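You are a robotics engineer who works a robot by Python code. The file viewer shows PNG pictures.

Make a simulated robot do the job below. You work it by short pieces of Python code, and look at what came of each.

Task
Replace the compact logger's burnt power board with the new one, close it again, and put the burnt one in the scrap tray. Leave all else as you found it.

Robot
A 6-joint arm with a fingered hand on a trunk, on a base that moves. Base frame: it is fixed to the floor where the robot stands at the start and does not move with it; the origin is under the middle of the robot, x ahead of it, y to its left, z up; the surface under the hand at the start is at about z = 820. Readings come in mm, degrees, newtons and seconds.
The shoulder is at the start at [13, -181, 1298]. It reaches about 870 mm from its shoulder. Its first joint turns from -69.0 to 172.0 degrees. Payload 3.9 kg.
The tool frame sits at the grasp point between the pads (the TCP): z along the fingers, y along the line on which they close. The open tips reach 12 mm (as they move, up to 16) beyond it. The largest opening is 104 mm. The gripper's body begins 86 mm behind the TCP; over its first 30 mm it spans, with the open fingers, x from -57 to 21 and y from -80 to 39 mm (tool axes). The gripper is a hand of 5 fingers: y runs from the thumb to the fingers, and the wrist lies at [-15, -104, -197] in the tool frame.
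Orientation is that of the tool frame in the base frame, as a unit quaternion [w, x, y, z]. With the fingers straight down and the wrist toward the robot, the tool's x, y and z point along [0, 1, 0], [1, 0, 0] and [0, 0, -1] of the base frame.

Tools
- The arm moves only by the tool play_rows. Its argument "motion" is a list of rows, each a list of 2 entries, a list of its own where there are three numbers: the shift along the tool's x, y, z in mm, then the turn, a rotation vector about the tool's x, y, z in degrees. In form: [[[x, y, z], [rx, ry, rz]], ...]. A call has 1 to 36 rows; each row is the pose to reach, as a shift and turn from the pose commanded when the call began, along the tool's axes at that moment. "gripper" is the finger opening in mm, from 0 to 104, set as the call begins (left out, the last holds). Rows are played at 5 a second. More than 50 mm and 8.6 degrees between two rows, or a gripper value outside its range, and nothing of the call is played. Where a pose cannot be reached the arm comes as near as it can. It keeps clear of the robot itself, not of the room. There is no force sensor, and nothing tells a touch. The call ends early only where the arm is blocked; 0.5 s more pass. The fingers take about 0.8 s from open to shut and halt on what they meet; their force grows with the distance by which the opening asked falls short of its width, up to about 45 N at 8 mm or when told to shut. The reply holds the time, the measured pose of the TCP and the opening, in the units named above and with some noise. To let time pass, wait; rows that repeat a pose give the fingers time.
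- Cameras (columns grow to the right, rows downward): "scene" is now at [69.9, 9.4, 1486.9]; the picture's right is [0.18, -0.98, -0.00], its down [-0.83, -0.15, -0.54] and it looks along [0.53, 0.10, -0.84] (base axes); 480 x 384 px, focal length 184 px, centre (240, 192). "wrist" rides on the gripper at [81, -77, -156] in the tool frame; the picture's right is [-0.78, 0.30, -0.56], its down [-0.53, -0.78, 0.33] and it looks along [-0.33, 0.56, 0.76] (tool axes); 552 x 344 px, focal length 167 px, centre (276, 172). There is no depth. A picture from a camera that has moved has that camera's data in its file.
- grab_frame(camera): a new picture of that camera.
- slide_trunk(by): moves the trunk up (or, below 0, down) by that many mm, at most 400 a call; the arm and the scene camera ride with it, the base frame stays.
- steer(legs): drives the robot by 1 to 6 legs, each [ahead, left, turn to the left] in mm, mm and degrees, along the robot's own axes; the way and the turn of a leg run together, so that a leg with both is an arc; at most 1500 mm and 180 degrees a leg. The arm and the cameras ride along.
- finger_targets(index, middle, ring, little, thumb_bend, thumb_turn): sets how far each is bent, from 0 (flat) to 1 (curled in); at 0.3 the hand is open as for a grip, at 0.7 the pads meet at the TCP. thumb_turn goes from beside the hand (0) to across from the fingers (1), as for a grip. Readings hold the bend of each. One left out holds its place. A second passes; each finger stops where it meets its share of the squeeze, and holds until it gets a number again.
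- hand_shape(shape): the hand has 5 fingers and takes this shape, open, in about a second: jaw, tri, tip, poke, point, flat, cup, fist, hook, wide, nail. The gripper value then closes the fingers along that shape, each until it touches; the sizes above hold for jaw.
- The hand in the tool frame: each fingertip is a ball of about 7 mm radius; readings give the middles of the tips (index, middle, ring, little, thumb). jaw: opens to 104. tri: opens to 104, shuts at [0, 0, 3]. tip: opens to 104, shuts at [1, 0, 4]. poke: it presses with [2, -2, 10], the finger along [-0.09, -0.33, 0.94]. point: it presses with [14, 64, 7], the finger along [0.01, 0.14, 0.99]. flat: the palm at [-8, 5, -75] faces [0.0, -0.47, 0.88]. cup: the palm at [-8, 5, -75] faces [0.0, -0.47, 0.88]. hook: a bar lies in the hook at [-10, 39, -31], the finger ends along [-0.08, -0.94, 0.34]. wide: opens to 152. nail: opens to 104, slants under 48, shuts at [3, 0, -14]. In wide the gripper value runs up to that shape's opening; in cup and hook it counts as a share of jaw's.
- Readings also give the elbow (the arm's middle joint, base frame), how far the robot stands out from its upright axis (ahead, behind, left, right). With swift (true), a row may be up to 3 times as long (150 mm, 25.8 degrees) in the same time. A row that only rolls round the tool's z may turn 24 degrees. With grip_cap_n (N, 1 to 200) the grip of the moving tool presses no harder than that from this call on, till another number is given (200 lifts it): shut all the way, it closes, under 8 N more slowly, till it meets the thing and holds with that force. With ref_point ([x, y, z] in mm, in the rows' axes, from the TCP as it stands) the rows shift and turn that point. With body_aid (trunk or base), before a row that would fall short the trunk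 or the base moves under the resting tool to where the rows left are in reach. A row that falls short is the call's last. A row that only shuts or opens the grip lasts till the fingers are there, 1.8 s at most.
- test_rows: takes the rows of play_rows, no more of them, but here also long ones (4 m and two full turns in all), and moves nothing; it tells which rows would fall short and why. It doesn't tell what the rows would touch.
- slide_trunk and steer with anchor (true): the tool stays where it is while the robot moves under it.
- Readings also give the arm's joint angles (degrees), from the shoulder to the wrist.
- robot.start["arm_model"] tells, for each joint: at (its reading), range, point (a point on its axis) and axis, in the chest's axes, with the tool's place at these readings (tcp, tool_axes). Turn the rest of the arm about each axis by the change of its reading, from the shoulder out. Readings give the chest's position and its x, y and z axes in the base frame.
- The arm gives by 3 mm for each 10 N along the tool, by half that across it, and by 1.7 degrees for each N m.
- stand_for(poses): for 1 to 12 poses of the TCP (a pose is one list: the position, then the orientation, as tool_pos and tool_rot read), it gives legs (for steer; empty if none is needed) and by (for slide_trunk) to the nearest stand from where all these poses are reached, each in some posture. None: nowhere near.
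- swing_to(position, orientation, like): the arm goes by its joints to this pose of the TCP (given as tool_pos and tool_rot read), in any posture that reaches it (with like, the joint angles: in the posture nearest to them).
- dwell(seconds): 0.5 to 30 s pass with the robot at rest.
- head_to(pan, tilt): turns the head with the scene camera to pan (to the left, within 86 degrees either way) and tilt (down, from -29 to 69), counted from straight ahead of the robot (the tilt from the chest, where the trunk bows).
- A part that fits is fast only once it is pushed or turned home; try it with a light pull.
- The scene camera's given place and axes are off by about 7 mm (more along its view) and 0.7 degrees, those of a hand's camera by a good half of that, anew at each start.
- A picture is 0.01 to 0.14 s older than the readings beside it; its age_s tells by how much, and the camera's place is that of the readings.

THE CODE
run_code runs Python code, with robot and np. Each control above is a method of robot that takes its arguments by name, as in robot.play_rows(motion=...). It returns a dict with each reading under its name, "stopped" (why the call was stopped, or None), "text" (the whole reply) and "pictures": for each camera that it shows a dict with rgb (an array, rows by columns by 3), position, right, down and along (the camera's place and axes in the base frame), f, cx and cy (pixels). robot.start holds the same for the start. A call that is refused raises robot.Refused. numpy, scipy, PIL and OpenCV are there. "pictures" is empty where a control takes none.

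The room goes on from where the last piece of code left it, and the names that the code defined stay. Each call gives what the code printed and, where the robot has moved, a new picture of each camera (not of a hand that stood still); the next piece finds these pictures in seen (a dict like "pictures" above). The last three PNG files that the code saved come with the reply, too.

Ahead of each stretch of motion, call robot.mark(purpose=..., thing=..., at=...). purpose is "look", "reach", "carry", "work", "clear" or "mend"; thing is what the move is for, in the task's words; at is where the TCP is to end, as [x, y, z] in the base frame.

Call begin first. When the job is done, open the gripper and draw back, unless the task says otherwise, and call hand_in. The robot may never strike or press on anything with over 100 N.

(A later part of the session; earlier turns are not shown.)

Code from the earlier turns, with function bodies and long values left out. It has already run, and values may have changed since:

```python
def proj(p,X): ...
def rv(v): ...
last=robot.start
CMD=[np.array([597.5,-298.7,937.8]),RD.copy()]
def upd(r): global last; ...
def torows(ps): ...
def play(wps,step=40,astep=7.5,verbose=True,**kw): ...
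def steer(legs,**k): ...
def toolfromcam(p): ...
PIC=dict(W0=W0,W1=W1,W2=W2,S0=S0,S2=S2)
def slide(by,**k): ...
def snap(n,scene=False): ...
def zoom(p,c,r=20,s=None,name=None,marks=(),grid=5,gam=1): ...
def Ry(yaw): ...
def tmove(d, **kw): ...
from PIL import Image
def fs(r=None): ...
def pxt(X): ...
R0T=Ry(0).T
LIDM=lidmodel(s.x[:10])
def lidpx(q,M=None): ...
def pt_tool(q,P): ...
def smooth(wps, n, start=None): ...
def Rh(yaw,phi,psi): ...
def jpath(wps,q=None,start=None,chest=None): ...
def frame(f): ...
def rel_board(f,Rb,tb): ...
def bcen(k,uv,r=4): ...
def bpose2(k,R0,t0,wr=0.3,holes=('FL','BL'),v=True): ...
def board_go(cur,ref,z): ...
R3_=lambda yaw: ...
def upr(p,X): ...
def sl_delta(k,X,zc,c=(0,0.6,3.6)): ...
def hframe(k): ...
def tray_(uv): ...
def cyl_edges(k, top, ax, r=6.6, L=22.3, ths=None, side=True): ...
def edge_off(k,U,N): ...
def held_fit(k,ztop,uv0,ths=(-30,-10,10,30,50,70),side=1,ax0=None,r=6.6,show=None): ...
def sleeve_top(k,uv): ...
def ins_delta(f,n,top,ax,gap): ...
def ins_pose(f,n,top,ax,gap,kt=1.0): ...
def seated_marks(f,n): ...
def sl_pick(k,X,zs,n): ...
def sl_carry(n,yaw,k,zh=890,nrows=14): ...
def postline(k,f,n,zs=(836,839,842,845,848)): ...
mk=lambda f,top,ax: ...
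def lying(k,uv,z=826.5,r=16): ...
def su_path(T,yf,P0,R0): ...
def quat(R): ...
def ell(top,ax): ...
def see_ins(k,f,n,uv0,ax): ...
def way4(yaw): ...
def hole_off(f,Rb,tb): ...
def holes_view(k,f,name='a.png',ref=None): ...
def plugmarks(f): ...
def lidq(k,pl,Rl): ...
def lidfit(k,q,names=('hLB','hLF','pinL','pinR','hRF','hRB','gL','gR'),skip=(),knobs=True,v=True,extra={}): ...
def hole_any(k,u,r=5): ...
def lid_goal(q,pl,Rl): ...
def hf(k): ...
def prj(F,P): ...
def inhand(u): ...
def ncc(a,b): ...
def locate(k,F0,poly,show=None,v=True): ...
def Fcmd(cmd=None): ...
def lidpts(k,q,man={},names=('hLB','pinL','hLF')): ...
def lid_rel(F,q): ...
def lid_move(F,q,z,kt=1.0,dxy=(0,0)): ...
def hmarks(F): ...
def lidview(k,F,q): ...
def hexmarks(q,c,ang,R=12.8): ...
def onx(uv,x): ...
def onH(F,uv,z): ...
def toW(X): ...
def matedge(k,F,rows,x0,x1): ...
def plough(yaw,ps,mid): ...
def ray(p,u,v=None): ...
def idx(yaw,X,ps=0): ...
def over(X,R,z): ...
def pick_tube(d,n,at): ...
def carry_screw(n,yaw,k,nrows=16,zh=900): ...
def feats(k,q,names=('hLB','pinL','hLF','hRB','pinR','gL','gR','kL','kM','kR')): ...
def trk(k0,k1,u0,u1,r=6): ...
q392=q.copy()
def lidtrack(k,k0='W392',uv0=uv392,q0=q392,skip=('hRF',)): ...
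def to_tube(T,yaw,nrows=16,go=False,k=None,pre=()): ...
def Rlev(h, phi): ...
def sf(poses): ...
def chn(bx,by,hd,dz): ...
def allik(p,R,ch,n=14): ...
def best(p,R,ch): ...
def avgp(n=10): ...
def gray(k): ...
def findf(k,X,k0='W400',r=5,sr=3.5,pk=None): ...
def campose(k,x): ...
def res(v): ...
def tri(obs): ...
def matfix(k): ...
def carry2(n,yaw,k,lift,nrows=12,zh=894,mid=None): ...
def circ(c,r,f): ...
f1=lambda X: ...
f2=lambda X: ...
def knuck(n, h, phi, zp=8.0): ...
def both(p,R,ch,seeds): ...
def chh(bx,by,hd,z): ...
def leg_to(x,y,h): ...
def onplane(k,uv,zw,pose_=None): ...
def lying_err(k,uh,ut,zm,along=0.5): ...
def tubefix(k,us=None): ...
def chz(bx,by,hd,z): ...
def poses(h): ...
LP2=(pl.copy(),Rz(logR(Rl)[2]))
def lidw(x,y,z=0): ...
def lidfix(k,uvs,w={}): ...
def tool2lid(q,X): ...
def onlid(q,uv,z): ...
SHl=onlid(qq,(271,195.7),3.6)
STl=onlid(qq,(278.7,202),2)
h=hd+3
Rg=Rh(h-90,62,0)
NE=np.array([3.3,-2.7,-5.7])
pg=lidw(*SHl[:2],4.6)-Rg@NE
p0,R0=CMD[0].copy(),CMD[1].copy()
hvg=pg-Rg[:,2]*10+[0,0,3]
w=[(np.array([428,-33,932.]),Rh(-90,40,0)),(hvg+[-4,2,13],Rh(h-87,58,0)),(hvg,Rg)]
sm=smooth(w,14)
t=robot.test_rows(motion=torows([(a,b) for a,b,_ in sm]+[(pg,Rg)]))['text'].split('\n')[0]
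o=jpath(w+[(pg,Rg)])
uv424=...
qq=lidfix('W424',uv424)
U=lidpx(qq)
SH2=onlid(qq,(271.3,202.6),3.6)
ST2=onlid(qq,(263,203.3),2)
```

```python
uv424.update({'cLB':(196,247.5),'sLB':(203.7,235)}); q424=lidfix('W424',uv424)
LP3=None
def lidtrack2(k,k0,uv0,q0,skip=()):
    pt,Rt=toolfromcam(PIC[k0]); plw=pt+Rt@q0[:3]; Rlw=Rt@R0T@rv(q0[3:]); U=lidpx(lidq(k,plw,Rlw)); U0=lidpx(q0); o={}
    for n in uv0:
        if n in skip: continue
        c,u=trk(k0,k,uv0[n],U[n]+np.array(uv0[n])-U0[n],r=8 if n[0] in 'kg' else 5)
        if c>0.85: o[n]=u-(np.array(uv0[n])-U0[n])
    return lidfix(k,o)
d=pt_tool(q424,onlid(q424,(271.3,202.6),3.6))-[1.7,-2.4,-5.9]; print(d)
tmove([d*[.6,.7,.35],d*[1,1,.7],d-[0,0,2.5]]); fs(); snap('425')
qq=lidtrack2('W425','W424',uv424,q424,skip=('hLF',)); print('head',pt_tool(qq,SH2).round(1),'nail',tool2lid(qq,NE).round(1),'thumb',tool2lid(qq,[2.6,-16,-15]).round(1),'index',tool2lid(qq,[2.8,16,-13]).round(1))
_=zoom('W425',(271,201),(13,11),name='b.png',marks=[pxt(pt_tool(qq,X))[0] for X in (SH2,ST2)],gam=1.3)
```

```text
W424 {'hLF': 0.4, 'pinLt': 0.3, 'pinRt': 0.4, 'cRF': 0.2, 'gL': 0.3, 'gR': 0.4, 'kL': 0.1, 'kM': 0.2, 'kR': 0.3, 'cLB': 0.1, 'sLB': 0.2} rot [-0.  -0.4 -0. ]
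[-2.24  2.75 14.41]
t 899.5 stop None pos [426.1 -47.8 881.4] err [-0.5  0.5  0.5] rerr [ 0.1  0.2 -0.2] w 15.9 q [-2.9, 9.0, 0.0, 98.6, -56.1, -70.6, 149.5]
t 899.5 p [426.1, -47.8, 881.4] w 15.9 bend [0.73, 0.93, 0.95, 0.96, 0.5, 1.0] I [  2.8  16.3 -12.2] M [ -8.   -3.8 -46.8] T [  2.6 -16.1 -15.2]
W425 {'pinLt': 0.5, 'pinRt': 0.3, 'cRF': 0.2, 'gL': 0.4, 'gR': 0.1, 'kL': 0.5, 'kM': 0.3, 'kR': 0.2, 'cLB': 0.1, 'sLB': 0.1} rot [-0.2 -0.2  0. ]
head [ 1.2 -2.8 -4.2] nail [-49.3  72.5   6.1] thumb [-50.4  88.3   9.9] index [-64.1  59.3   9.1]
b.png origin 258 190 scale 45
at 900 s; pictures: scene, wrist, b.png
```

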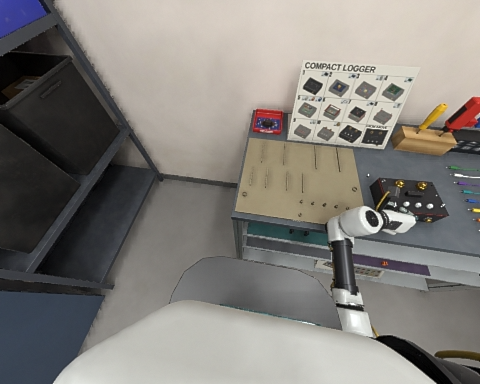

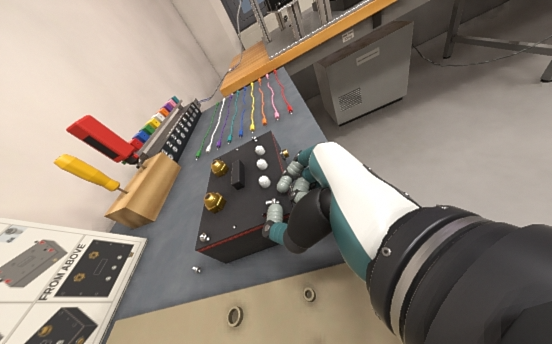

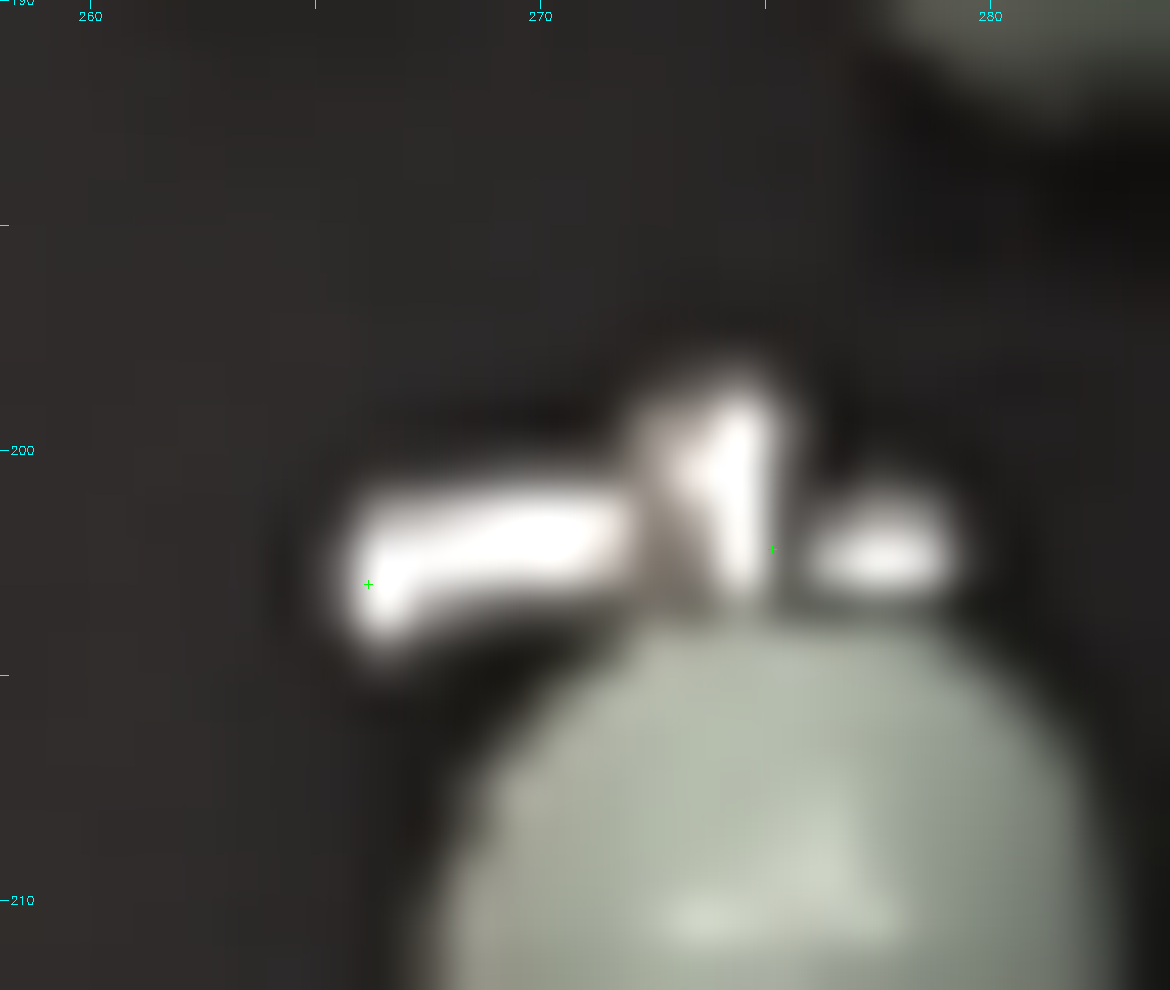

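```python
tmove([(-0.4,0,1.8)]); snap('426a'); qq=lidtrack2('W426a','W424',uv424,q424,skip=('hLF',)); hh=pt_tool(qq,SH2); print('head',hh.round(1),'nail',tool2lid(qq,NE).round(1)); fs()
if -6.8<hh[2]<-5.3:
    tmove([(0,0,0)]*3,gripper=0,grip_cap_n=4); fs(); snap('426b'); qq=lidtrack2('W426b','W424',uv424,q424,skip=('hLF',)); print('head',pt_tool(qq,SH2).round(1))
    Image.fromarray(np.hstack([zoom(k,(273,201),(13,13),s=24,gam=1,marks=[pxt(pt_tool(qq,X))[0] for X in (SH2,ST2)]) for k in ('W426a','W426b')])).save('a.png')
```

```text
t 900.2 stop None pos [428.  -49.7 881.5] err [ 0.2 -0.8  1.8] rerr [-0.   0.2 -0.1] w 16.2 q [-2.7, 9.1, 0.0, 98.2, -56.0, -70.5, 149.6]
W426a {'pinLt': 0.6, 'pinRt': 0.2, 'cRF': 0.3, 'gL': 0.0, 'gR': 0.0, 'kL': 0.5, 'kM': 0.3, 'kR': 0.2, 'cLB': 0.0, 'sLB': 0.3} rot [-0.2 -0.3  0.1]
head [ 0.9 -3.1 -5.3] nail [-48.5  71.8   5.9]
t 900.2 p [428.0, -49.7, 881.5] w 16.2 bend [0.73, 0.93, 0.95, 0.96, 0.5, 1.0] I [  3.9  15.2 -13.8] M [ -8.8  -4.7 -47.3] T [  2.6 -16.1 -15.2]
at 900 s; pictures: scene, wrist
```

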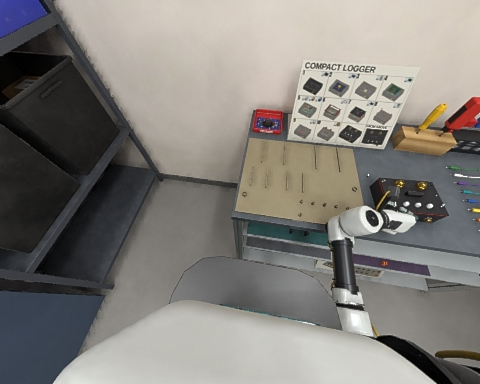

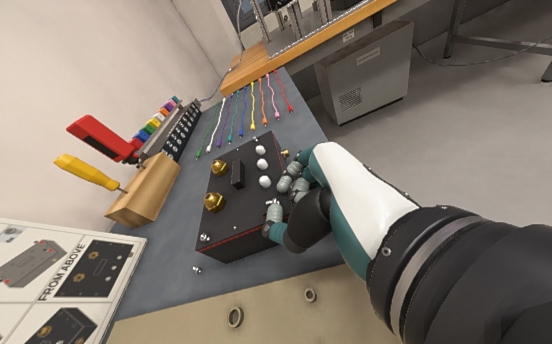

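```python
R=CMD[1].copy(); f=R[:,2].copy(); f[2]=0; f/=np.linalg.norm(f); tg=CMD[0]+f*0.5+[0,0,0.7]
play([(tg,R)]*4,gripper=0,grip_cap_n=4); fs(); snap('426b'); qq=lidtrack2('W426b','W424',uv424,q424,skip=('hLF',)); print('head',pt_tool(qq,SH2).round(1),'nail',tool2lid(qq,NE).round(1))
Image.fromarray(np.hstack([zoom(k,(273,201),(13,13),s=24,gam=1,marks=[pxt(pt_tool(qq,X))[0] for X in (SH2,ST2)]) for k in ('W426a','W426b')])).save('a.png')
```

```text
t 901.5 stop None pos [428.5 -49.5 881.6] err [ 0.2 -0.4  1.2] rerr [ 0.1  0.2 -0.2] w 0.0 q [-2.6, 9.0, 0.0, 98.2, -56.1, -70.5, 149.5]
t 901.5 p [428.5, -49.5, 881.6] w 0.0 bend [0.75, 0.93, 0.95, 0.96, 0.53, 1.0] I [  3.4   6.7 -13.1] M [ -8.8  -3.5 -46.8] T [  2.7  -5.3 -14.8]
W426b {'pinLt': 0.4, 'pinRt': 0.4, 'cRF': 0.2, 'gL': 0.1, 'gR': 0.0, 'kL': 0.4, 'kM': 0.1, 'kR': 0.4, 'cLB': 0.1, 'sLB': 0.4} rot [-0.1 -0.  -0. ]
head [ 0.8 -2.4 -5.7] nail [-47.7  72.2   5.8]
at 902 s; pictures: scene, wrist, a.png
```

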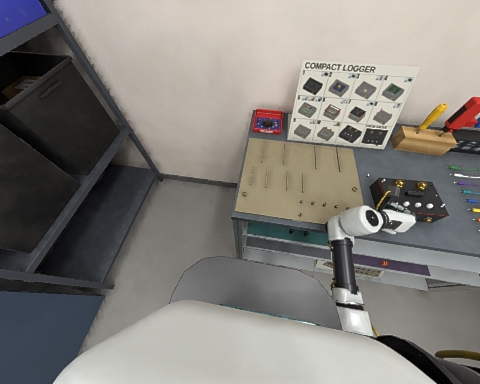

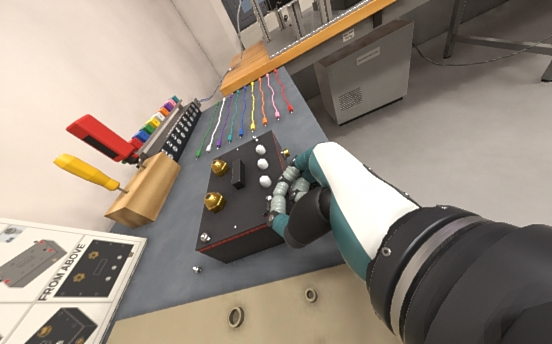

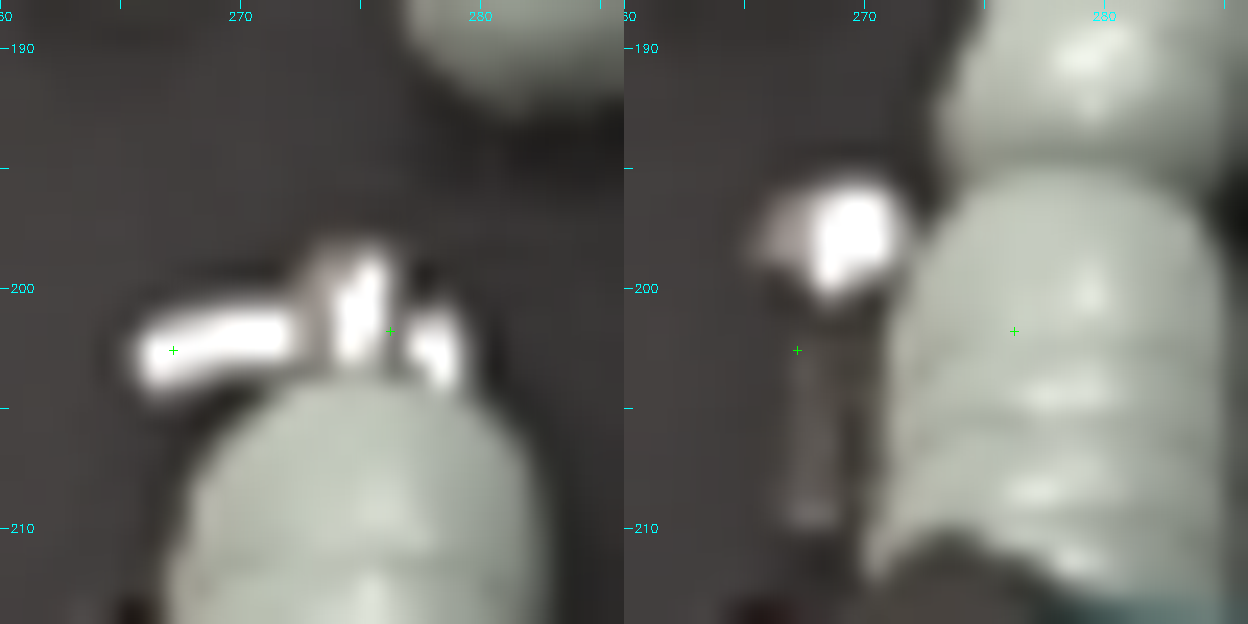

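```python
_=zoom('W426b',(268,205),(14,14),name='a.png',gam=0.6)
SH3=onlid(qq,(269,198.3),3.6); ST3=onlid(qq,(267.8,209),2); print(SH3.round(1),ST3.round(1),np.linalg.norm(ST3-SH3).round(1),np.degrees(np.arctan2(*(ST3-SH3)[1::-1])).round(1))
print(pt_tool(qq,SH3).round(1),pt_tool(qq,ST3).round(1))
# hole diameter from the close view
q=q392
for D in (5,):
    t=np.linspace(0,2*np.pi,40)
    ims=[zoom('W392',lidpx(q)[n],11,s=28,gam=.6,marks=[pxt(np.array([pt_tool(q,np.array(LIDM[n],float)+[D/2*np.cos(a),D/2*np.sin(a),0]) for a in t]))]) for n in ('hLF','hLB')]
Image.fromarray(np.hstack(ims)).save('b.png')
```

```text
a.png origin 254 191 scale 35
[-40.8  63.4   3.6] [-36.7  76.1   2. ] 13.5 72.0
[6.3 1.7 4.4] [  3.7 -11.5   3. ]
at 902 s; pictures: a.png, b.png
```

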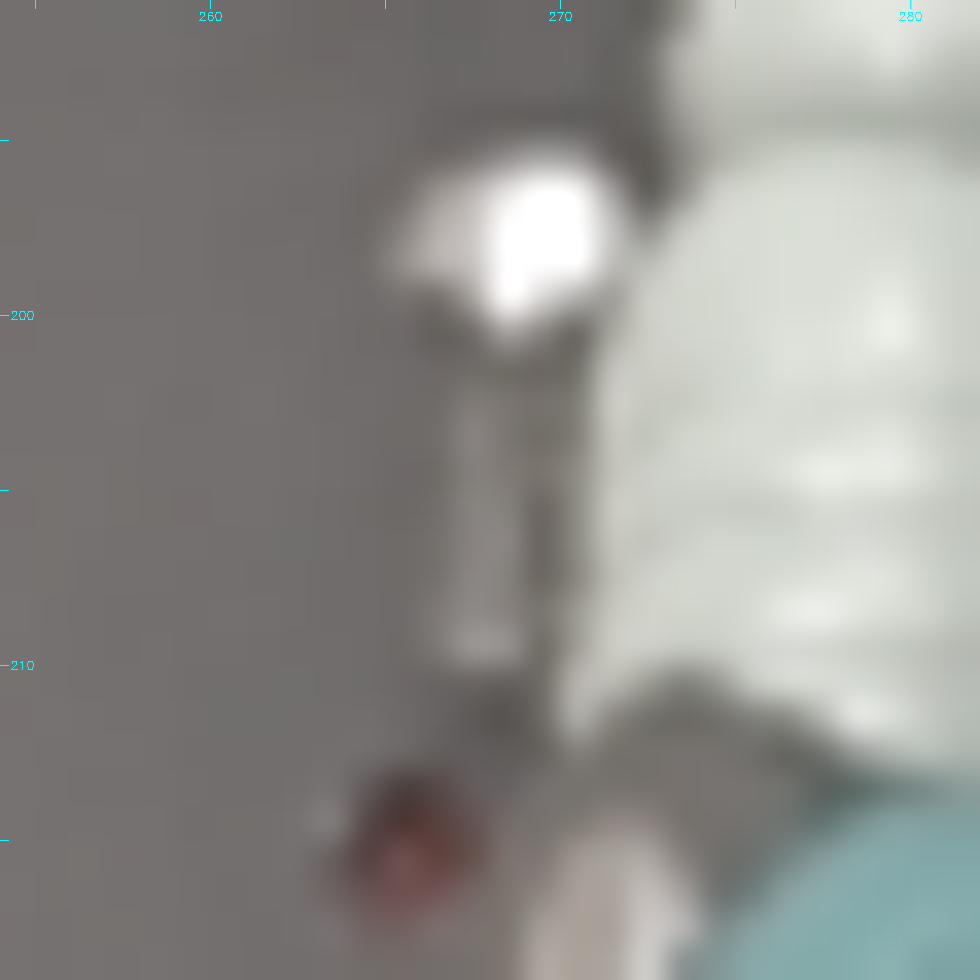

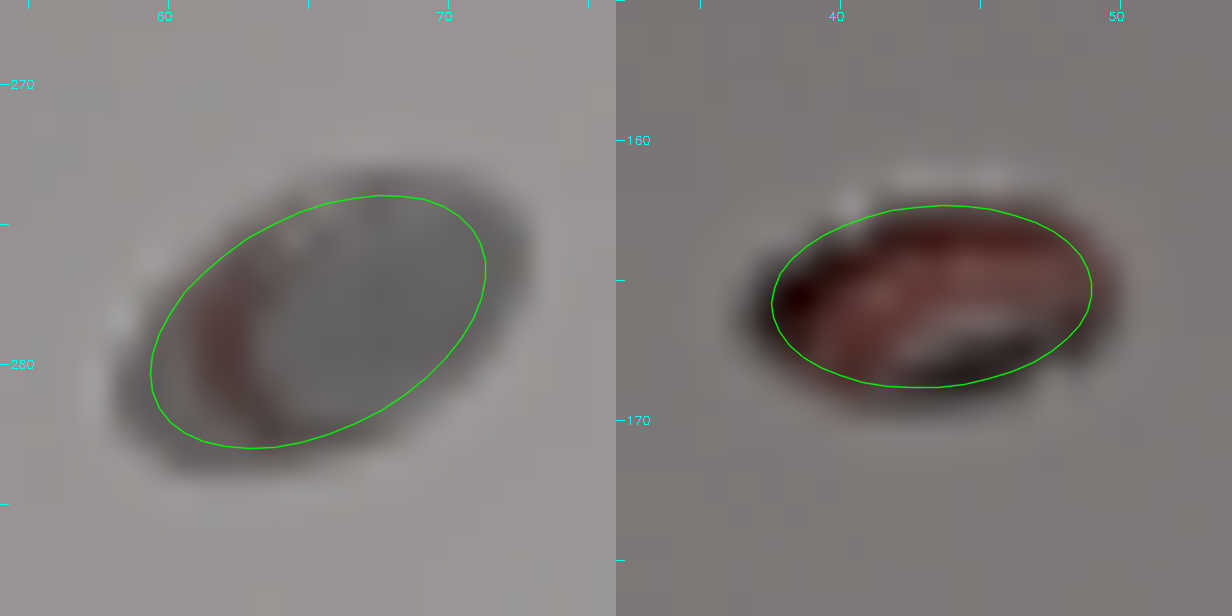

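```python
Image.fromarray(np.hstack([zoom('W392',(55,126),14,s=24,gam=.9),zoom('W396',(45,120),14,s=24,gam=.9)])).save('a.png')
# earlier pictures where a screw was seen closest to the camera
best_=[]
for k,p in PIC.items():
    if not k.startswith('W'): continue
    try:
        d=np.array([590,-24,822])-p['position']; z=d@p['along']; u=proj(p,[590,-24,822])
        if z>0 and 10<u[0]<540 and 10<u[1]<334: best_.append((round(z),k,u.round().tolist()))
    except Exception as e: pass
print(sorted(best_)[:12])
```

```text
[(75, 'W287', [43.0, 189.0]), (75, 'W288', [43.0, 189.0]), (75, 'W289', [44.0, 189.0]), (77, 'W286', [49.0, 189.0]), (81, 'W290', [48.0, 188.0]), (81, 'W291', [48.0, 188.0]), (82, 'W280', [25.0, 211.0]), (90, 'W282', [53.0, 193.0]), (93, 'W279', [13.0, 220.0]), (96, 'W281', [75.0, 216.0]), (99, 'W285', [29.0, 192.0]), (100, 'W283', [74.0, 171.0])]
at 902 s; pictures: a.png
```

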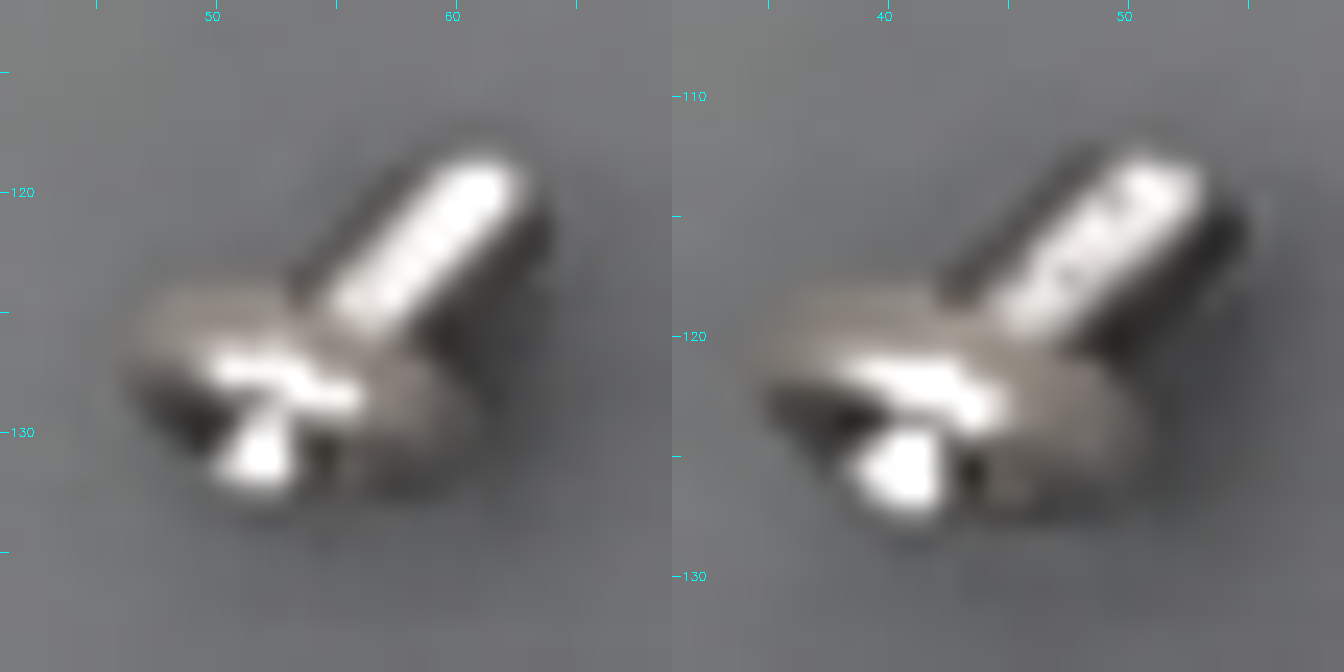

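```python
upd(robot.dwell(seconds=1.0)); fs(); print(last['fingertips']); snap('427',True)
_=zoom('W427',(285,200),(35,28),name='a.png',gam=0.7)
S=PIC['S427']; u=proj(S,lidw(-55,72,5)); _=zoom('S427',u,(22,18),name='b.png',gam=.7)
```

```text
t 902.7 p [428.4, -47.8, 880.9] w 0.0 bend [0.77, 0.98, 0.99, 1.0, 0.99, 1.0] I [  3.6   3.4 -14. ] M [ -8.1  -2.7 -55.8] T [  3.1  -5.7 -15.9]
[[3.6, 3.4, -14.0], [-8.1, -2.7, -55.8], [-25.4, -5.9, -61.9], [-36.6, -7.2, -67.7], [3.1, -5.7, -15.9]]
a.png origin 250 172 scale 17
b.png origin 369 189 scale 27
at 903 s; pictures: scene, wrist, a.png, b.png
```

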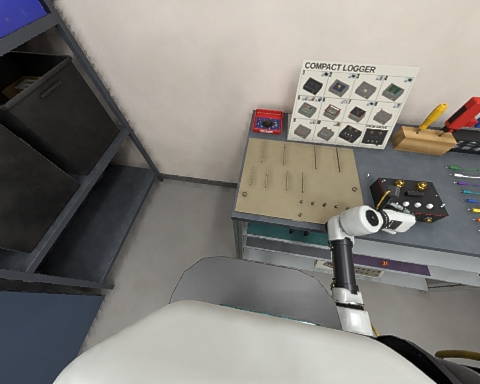

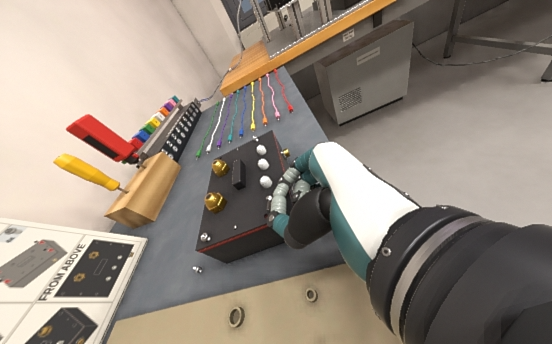

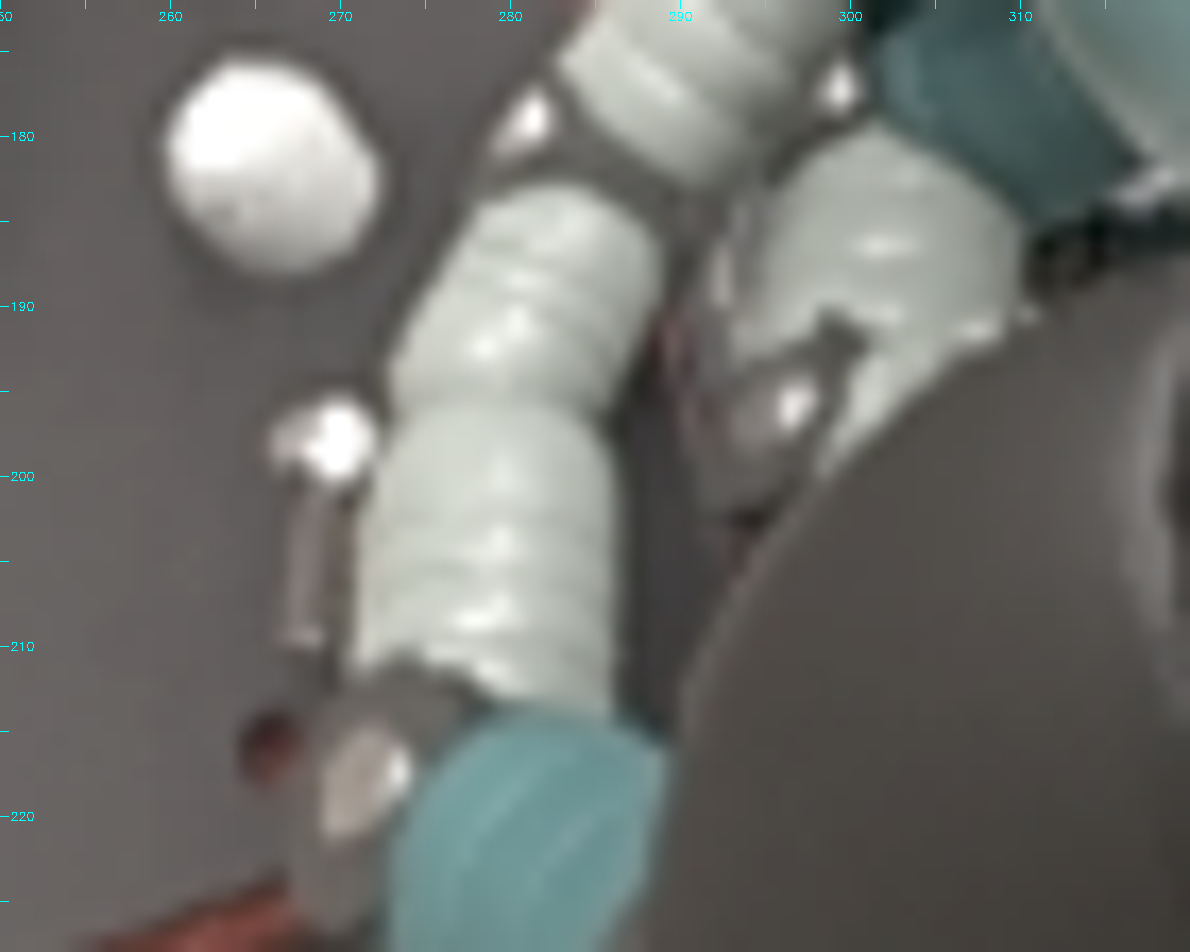

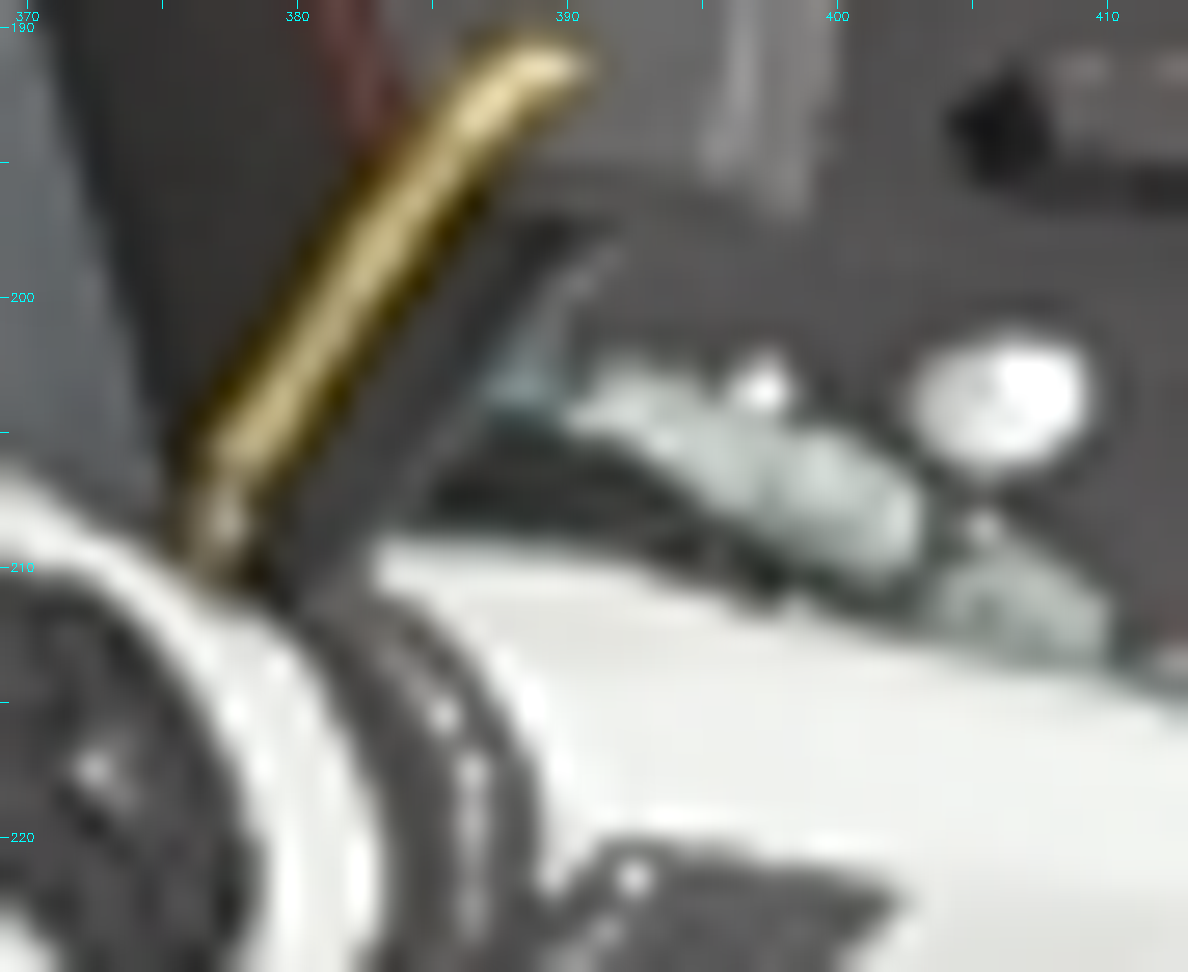

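```python
ch=(np.array(last['chest position']),np.array(last['chest axes']).T)
for yw,ph in ((-100,0),(-100,10),(-105,15),(-112,20)):
    R=Rh(yw,ph,0); print(yw,ph,both(lidw(-43,72,1)-R@NE,R,ch,([20,15,0,85,-25,-100,100],)))
qq=lidtrack2('W427','W424',uv424,q424,skip=('hLF',)); SH3=onlid(qq,(269,198.3),3.6); ST3=onlid(qq,(268.3,209),2); a=(ST3-SH3)[:2]; a/=np.linalg.norm(a); hd=np.degrees(np.arctan2(a[1],a[0]))+3; print(SH3,ST3,hd)
Rp=Ry(hd-90); hv=lidw(*(SH3[:2]+6.7*a),12)-Rp@np.array([3.3,-0.5,-5.7]); p0,R0=CMD[0].copy(),CMD[1].copy()
w=[(p0-R0[:,2]*6+[0,0,10],R0),(np.array([428,-42,905.]),Rh(-85,38,0)),(hv+[-2,0,16],Rh(-40,8,0)),(hv,Rp)]
o=jpath(w+[(hv-[0,0,12],Rp)]); print([x[1] for x in o[::4]+o[-1:]])
sm=smooth(w,20); t=robot.test_rows(motion=torows([(a_,b) for a_,b,_ in sm]+[(hv-[0,0,13],Rp)]))['text'].split('\n')[0]; print(t)
if t.startswith('every'):
    robot.mark(purpose='mend',thing='screw',at=(hv-[0,0,12]).round(1).tolist())
    play(sm[:3],astep=8.4,verbose=False) if False else None
    play(sm,astep=8.4,gripper=15); fs(); snap('428')
    qq=lidq('W428',*LP2); U=lidpx(qq)
    _=zoom('W428',(285,175),(60,65),name='a.png',grid=10,marks=[U[n] for n in U],gam=.8)
    _=zoom('W428',(270,202),(16,14),name='b.png',marks=[pxt(pt_tool(qq,X))[0] for X in (SH3,ST3)],gam=.8)
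```

```text
-100 0 (4, [24, 15, 88, -25, -111, 85], 66)
-100 10 (9, [18, 16, 96, -24, -106, 91], 61)
-105 15 (10, [16, 15, 97, -25, -105, 98], 58)
-112 20 (11, [16, 13, 96, -29, -104, 107], 55)
W427 {'pinLt': 0.5, 'pinRt': 0.6, 'cRF': 0.3, 'gL': 0.3, 'gR': 0.1, 'kL': 0.2, 'kM': 0.3, 'kR': 0.2, 'cLB': 0.2, 'sLB': 0.6} rot [-0.1 -0.2 -0.1]
[-40.34  62.55   3.6 ] [-36.86  75.55   2.  ] 78.00795067360689
[[-3, 10, 100, -55, -72, 148], [-6, 19, 112, -33, -73, 123], [-6, 32, 117, -9, -77, 105], [-6, 41, 117, 7, -76, 85], [0, 44, 114, 20, -79, 59], [-1, 49, 112, 30, -70, 36], [-1, 47, 110, 32, -67, 28]]
every row is in reach
t 908.0 stop None pos [432.9 -49.8 887. ] err [-2.   0.2 -1. ] rerr [-0.1  0.1 -0.2] w 13.9 q [-1.3, 49.1, 0.0, 112.4, 32.1, -69.1, 30.4]
t 908.0 p [432.9, -49.8, 887.0] w 13.9 bend [0.73, 0.93, 0.95, 0.96, 0.5, 1.0] I [  4.4  14.3 -12.1] M [ -8.3  -4.4 -46.7] T [  2.6 -14.4 -15.3]
a.png origin 225 110 scale 7
b.png origin 254 188 scale 35
at 908 s; pictures: scene, wrist, a.png, b.png
```

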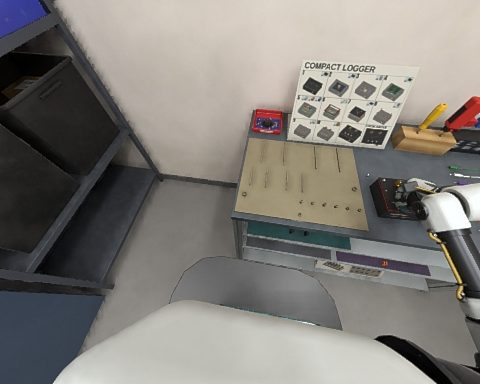

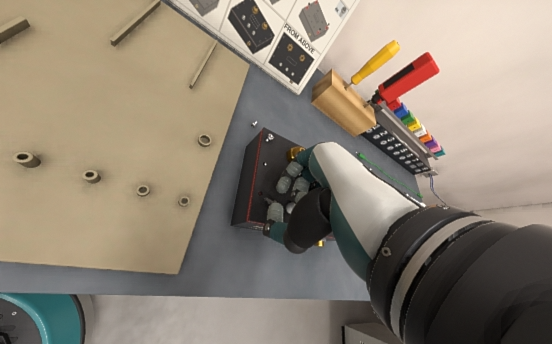

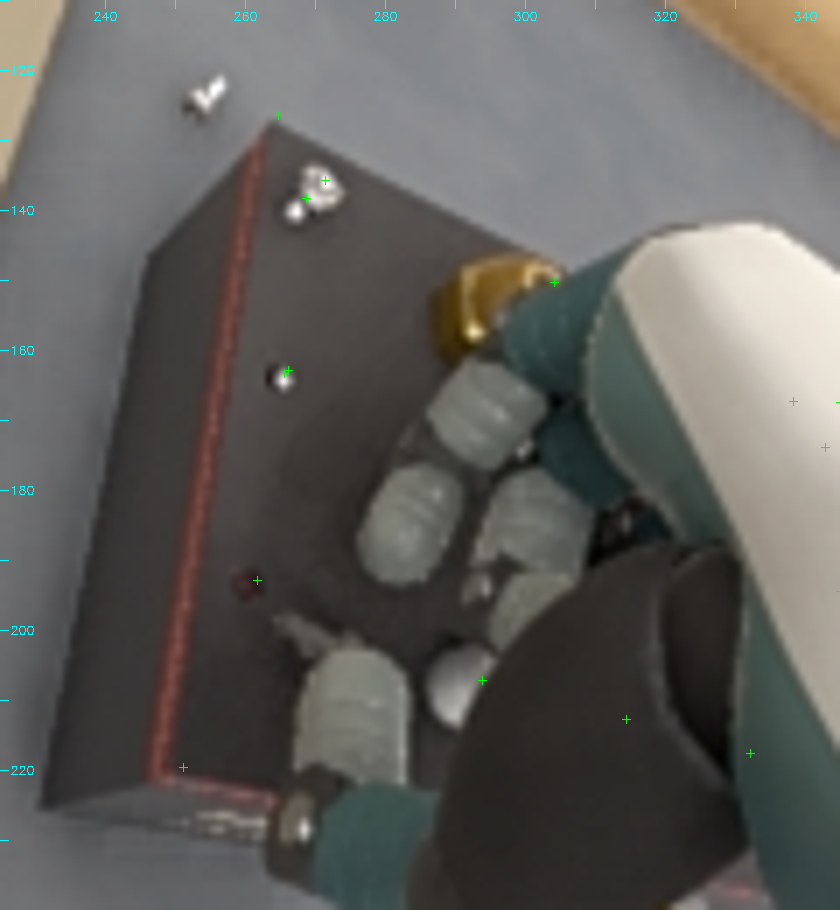

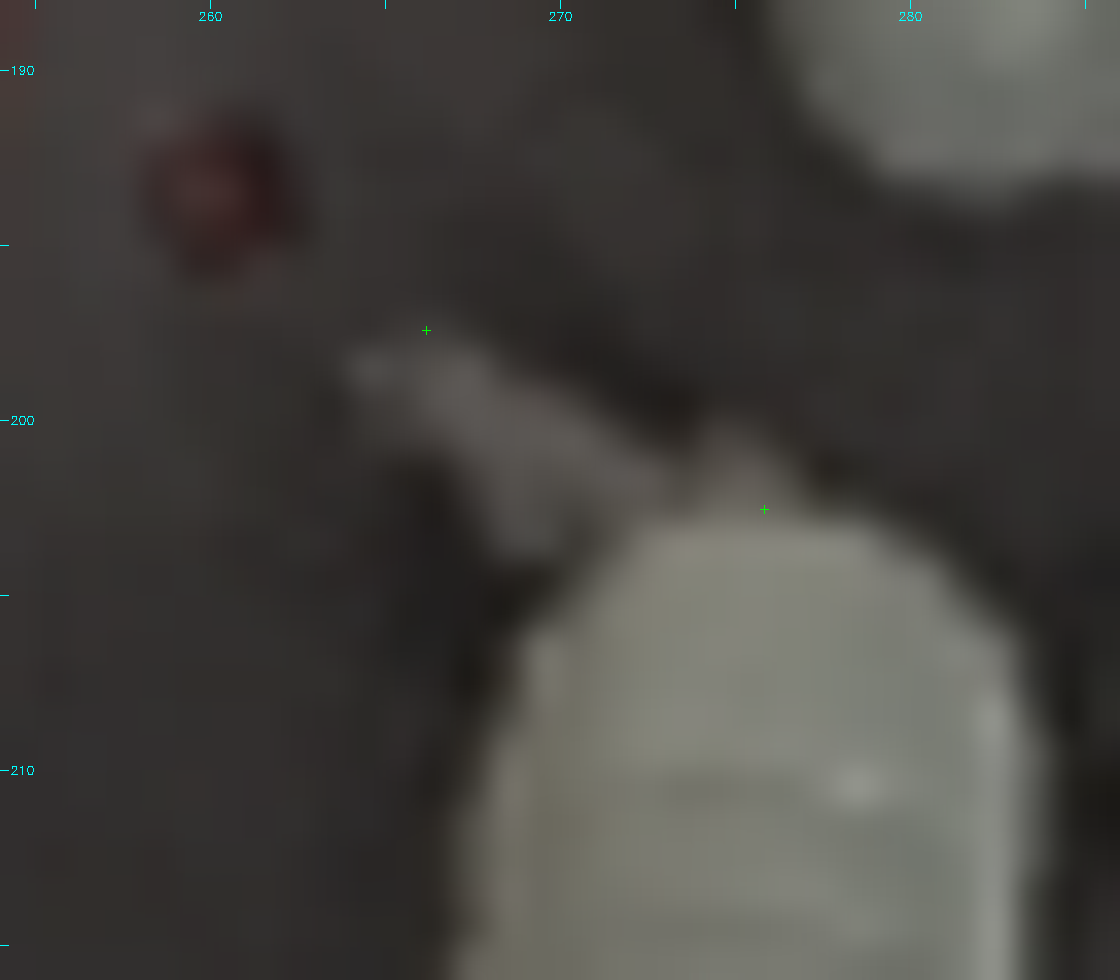

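```python
uv428={'hLF':(260.3,193.6),'pinLt':(265.3,164),'sLB':(270.8,136.8),'cLB':(263.6,127.6),'cLF':(249.5,220.3),'gL':(303,151.3)}
q428=lidfix('W428',uv428,w={'gL':.5,'sLB':.6})
H=onlid(q428,(274.5,203.8),3.6); T=onlid(q428,(265.3,198.9),2); print(H.round(1),T.round(1),pt_tool(q428,H).round(1),pt_tool(q428,T).round(1),pt_tool(q428,SH3).round(1),pt_tool(q428,ST3).round(1),'nail',tool2lid(q428,NE).round(1))
```

```text
W428 {'hLF': 0.2, 'pinLt': 0.4, 'sLB': 0.4, 'cLB': 0.2, 'cLF': 0.1, 'gL': 0.1} rot [-0.  -0.  -0.2]
[-40.8  62.3   3.6] [-37.5  74.7   2. ] [-2.8 -1.1  3.8] [10.1 -1.1  5.4] [-2.4 -0.7  3.8] [11.1 -0.7  5.4] nail [-40.8  68.6  13.1]
at 908 s; pictures: none, as the robot has not moved
```

```python
R=CMD[1].copy(); tg=CMD[0]+R@np.array([0.6,-0.6,0])+[0,0,-12.7]
play([(tg+[0,0,5],R),(tg+[0,0,1],R),(tg,R)]); fs(); snap('429a'); qq=lidtrack2('W429a','W428',uv428,q428,skip=('gL',)); print('nail',tool2lid(qq,NE).round(1),pt_tool(qq,H).round(1),pt_tool(qq,T).round(1))
play([(tg,R)]*4,gripper=0,grip_cap_n=5); fs(); snap('429b')
play([(tg+[0,0,3],R),(tg+[0,0,8],R)]); fs(); snap('429c'); qq=lidtrack2('W429c','W428',uv428,q428,skip=('gL',)); print('nail',tool2lid(qq,NE).round(1),pxt(pt_tool(qq,T)))
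Image.fromarray(np.hstack([zoom(k,(273,200),(13,13),s=17,gam=0.6) for k in ('W429a','W429b','W429c')])).save('a.png')
```

```text
t 908.9 stop None pos [432.6 -48.8 876.2] err [-1.8  0.5  0.9] rerr [-0.   0.  -0.2] w 14.6 q [-1.8, 47.5, 0.0, 111.4, 30.8, -68.1, 29.5]
t 908.9 p [432.6, -48.8, 876.2] w 14.6 bend [0.73, 0.93, 0.95, 0.96, 0.5, 1.0] I [  2.8  14.5 -13.5] M [ -8.3  -4.4 -46.7] T [  2.6 -14.4 -15.3]
W429a {'hLF': 0.3, 'pinLt': 0.1, 'sLB': 0.1, 'cLB': 0.1, 'cLF': 0.2} rot [-0.  -0.  -0.4]
nail [-41.3  69.2   1.8] [-3.2 -0.4 -7.5] [ 9.6 -0.4 -5.8]
t 910.3 stop None pos [433.6 -49.9 875.2] err [-0.8 -0.6 -0.1] rerr [ 0.1  0.1 -0.3] w 2.4 q [-1.8, 47.4, 0.0, 111.3, 30.8, -68.1, 29.4]
t 910.3 p [433.6, -49.9, 875.2] w 2.4 bend [0.77, 0.95, 0.97, 0.98, 1.0, 1.0] I [  3.7   4.5 -15.2] M [ -9.1  -4.1 -50.3] T [  3.2  -9.1 -16.5]
t 911.3 stop None pos [433.2 -48.5 883.5] err [-1.2  0.8  0.2] rerr [ 0.1  0.2 -0.2] w 0.0 q [-1.5, 48.4, 0.0, 112.3, 31.5, -68.9, 30.2]
t 911.3 p [433.2, -48.5, 883.5] w 0.0 bend [0.77, 1.0, 1.0, 1.0, 0.5, 1.0] I [  3.9   2.7 -14.7] M [ -9.1  -1.8 -56.2] T [  3.1  -7.2 -16.2]
W429c {'pinLt': 0.3, 'sLB': 0.2, 'cLB': 0.1, 'cLF': 0.1} rot [ 0.  -0.  -0.3]
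nail [-40.6  69.8   8.4] [[268.2  198.52]]
at 911 s; pictures: scene, wrist, a.png
```

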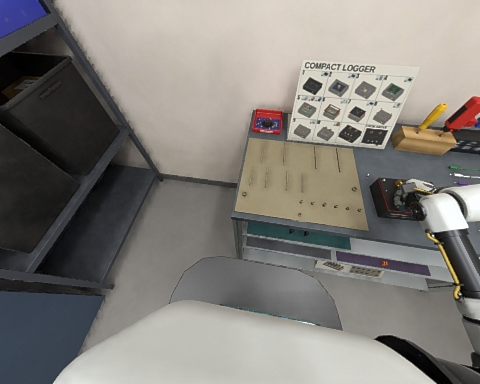

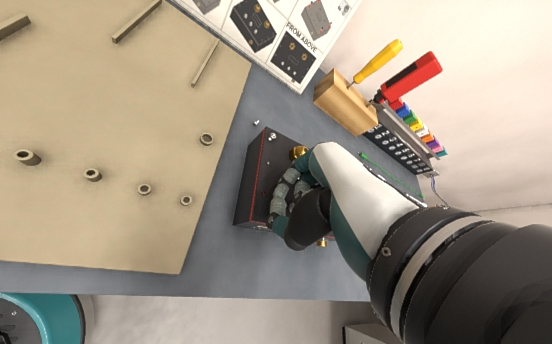

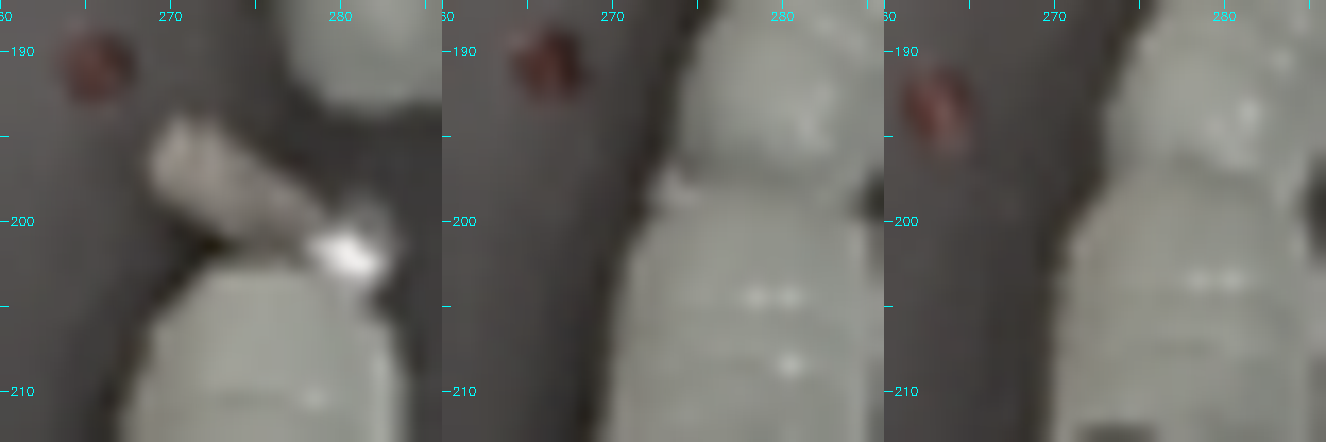

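```python
robot.mark(purpose='mend',thing='screw',at=(CMD[0]+[0,0,8]).round(1).tolist())
tmove([(-3,-2,-5),(-5,-4,-8)],gripper=16); fs(); snap('430',True); qq=lidtrack2('W430','W428',uv428,q428,skip=('gL',))
_=zoom('W430',(275,200),(24,20),name='a.png',gam=.7)
S=PIC['S430']; u=proj(S,lidw(-45,62,5)); _=zoom('S430',u,(22,18),name='b.png',gam=.7)
```

```text
t 912.2 stop None pos [427.9 -52.6 891.1] err [-1.6  0.8 -0.2] rerr [ 0.1  0.2 -0.2] w 16.8 q [-4.0, 52.7, 0.0, 113.9, 33.5, -67.1, 33.4]
t 912.2 p [427.9, -52.6, 891.1] w 16.8 bend [0.73, 0.95, 0.99, 0.99, 0.5, 1.0] I [  2.6  15.1 -15.2] M [ -9.2  -3.8 -51. ] T [  2.9 -15.6 -16.1]
W430 {'hLF': 0.4, 'pinLt': 0.2, 'sLB': 0.1, 'cLB': 0.2, 'cLF': 0.2} rot [ 0.  -0.  -0.2]
a.png origin 251 180 scale 25
b.png origin 371 186 scale 27
at 913 s; pictures: scene, wrist, a.png, b.png
```

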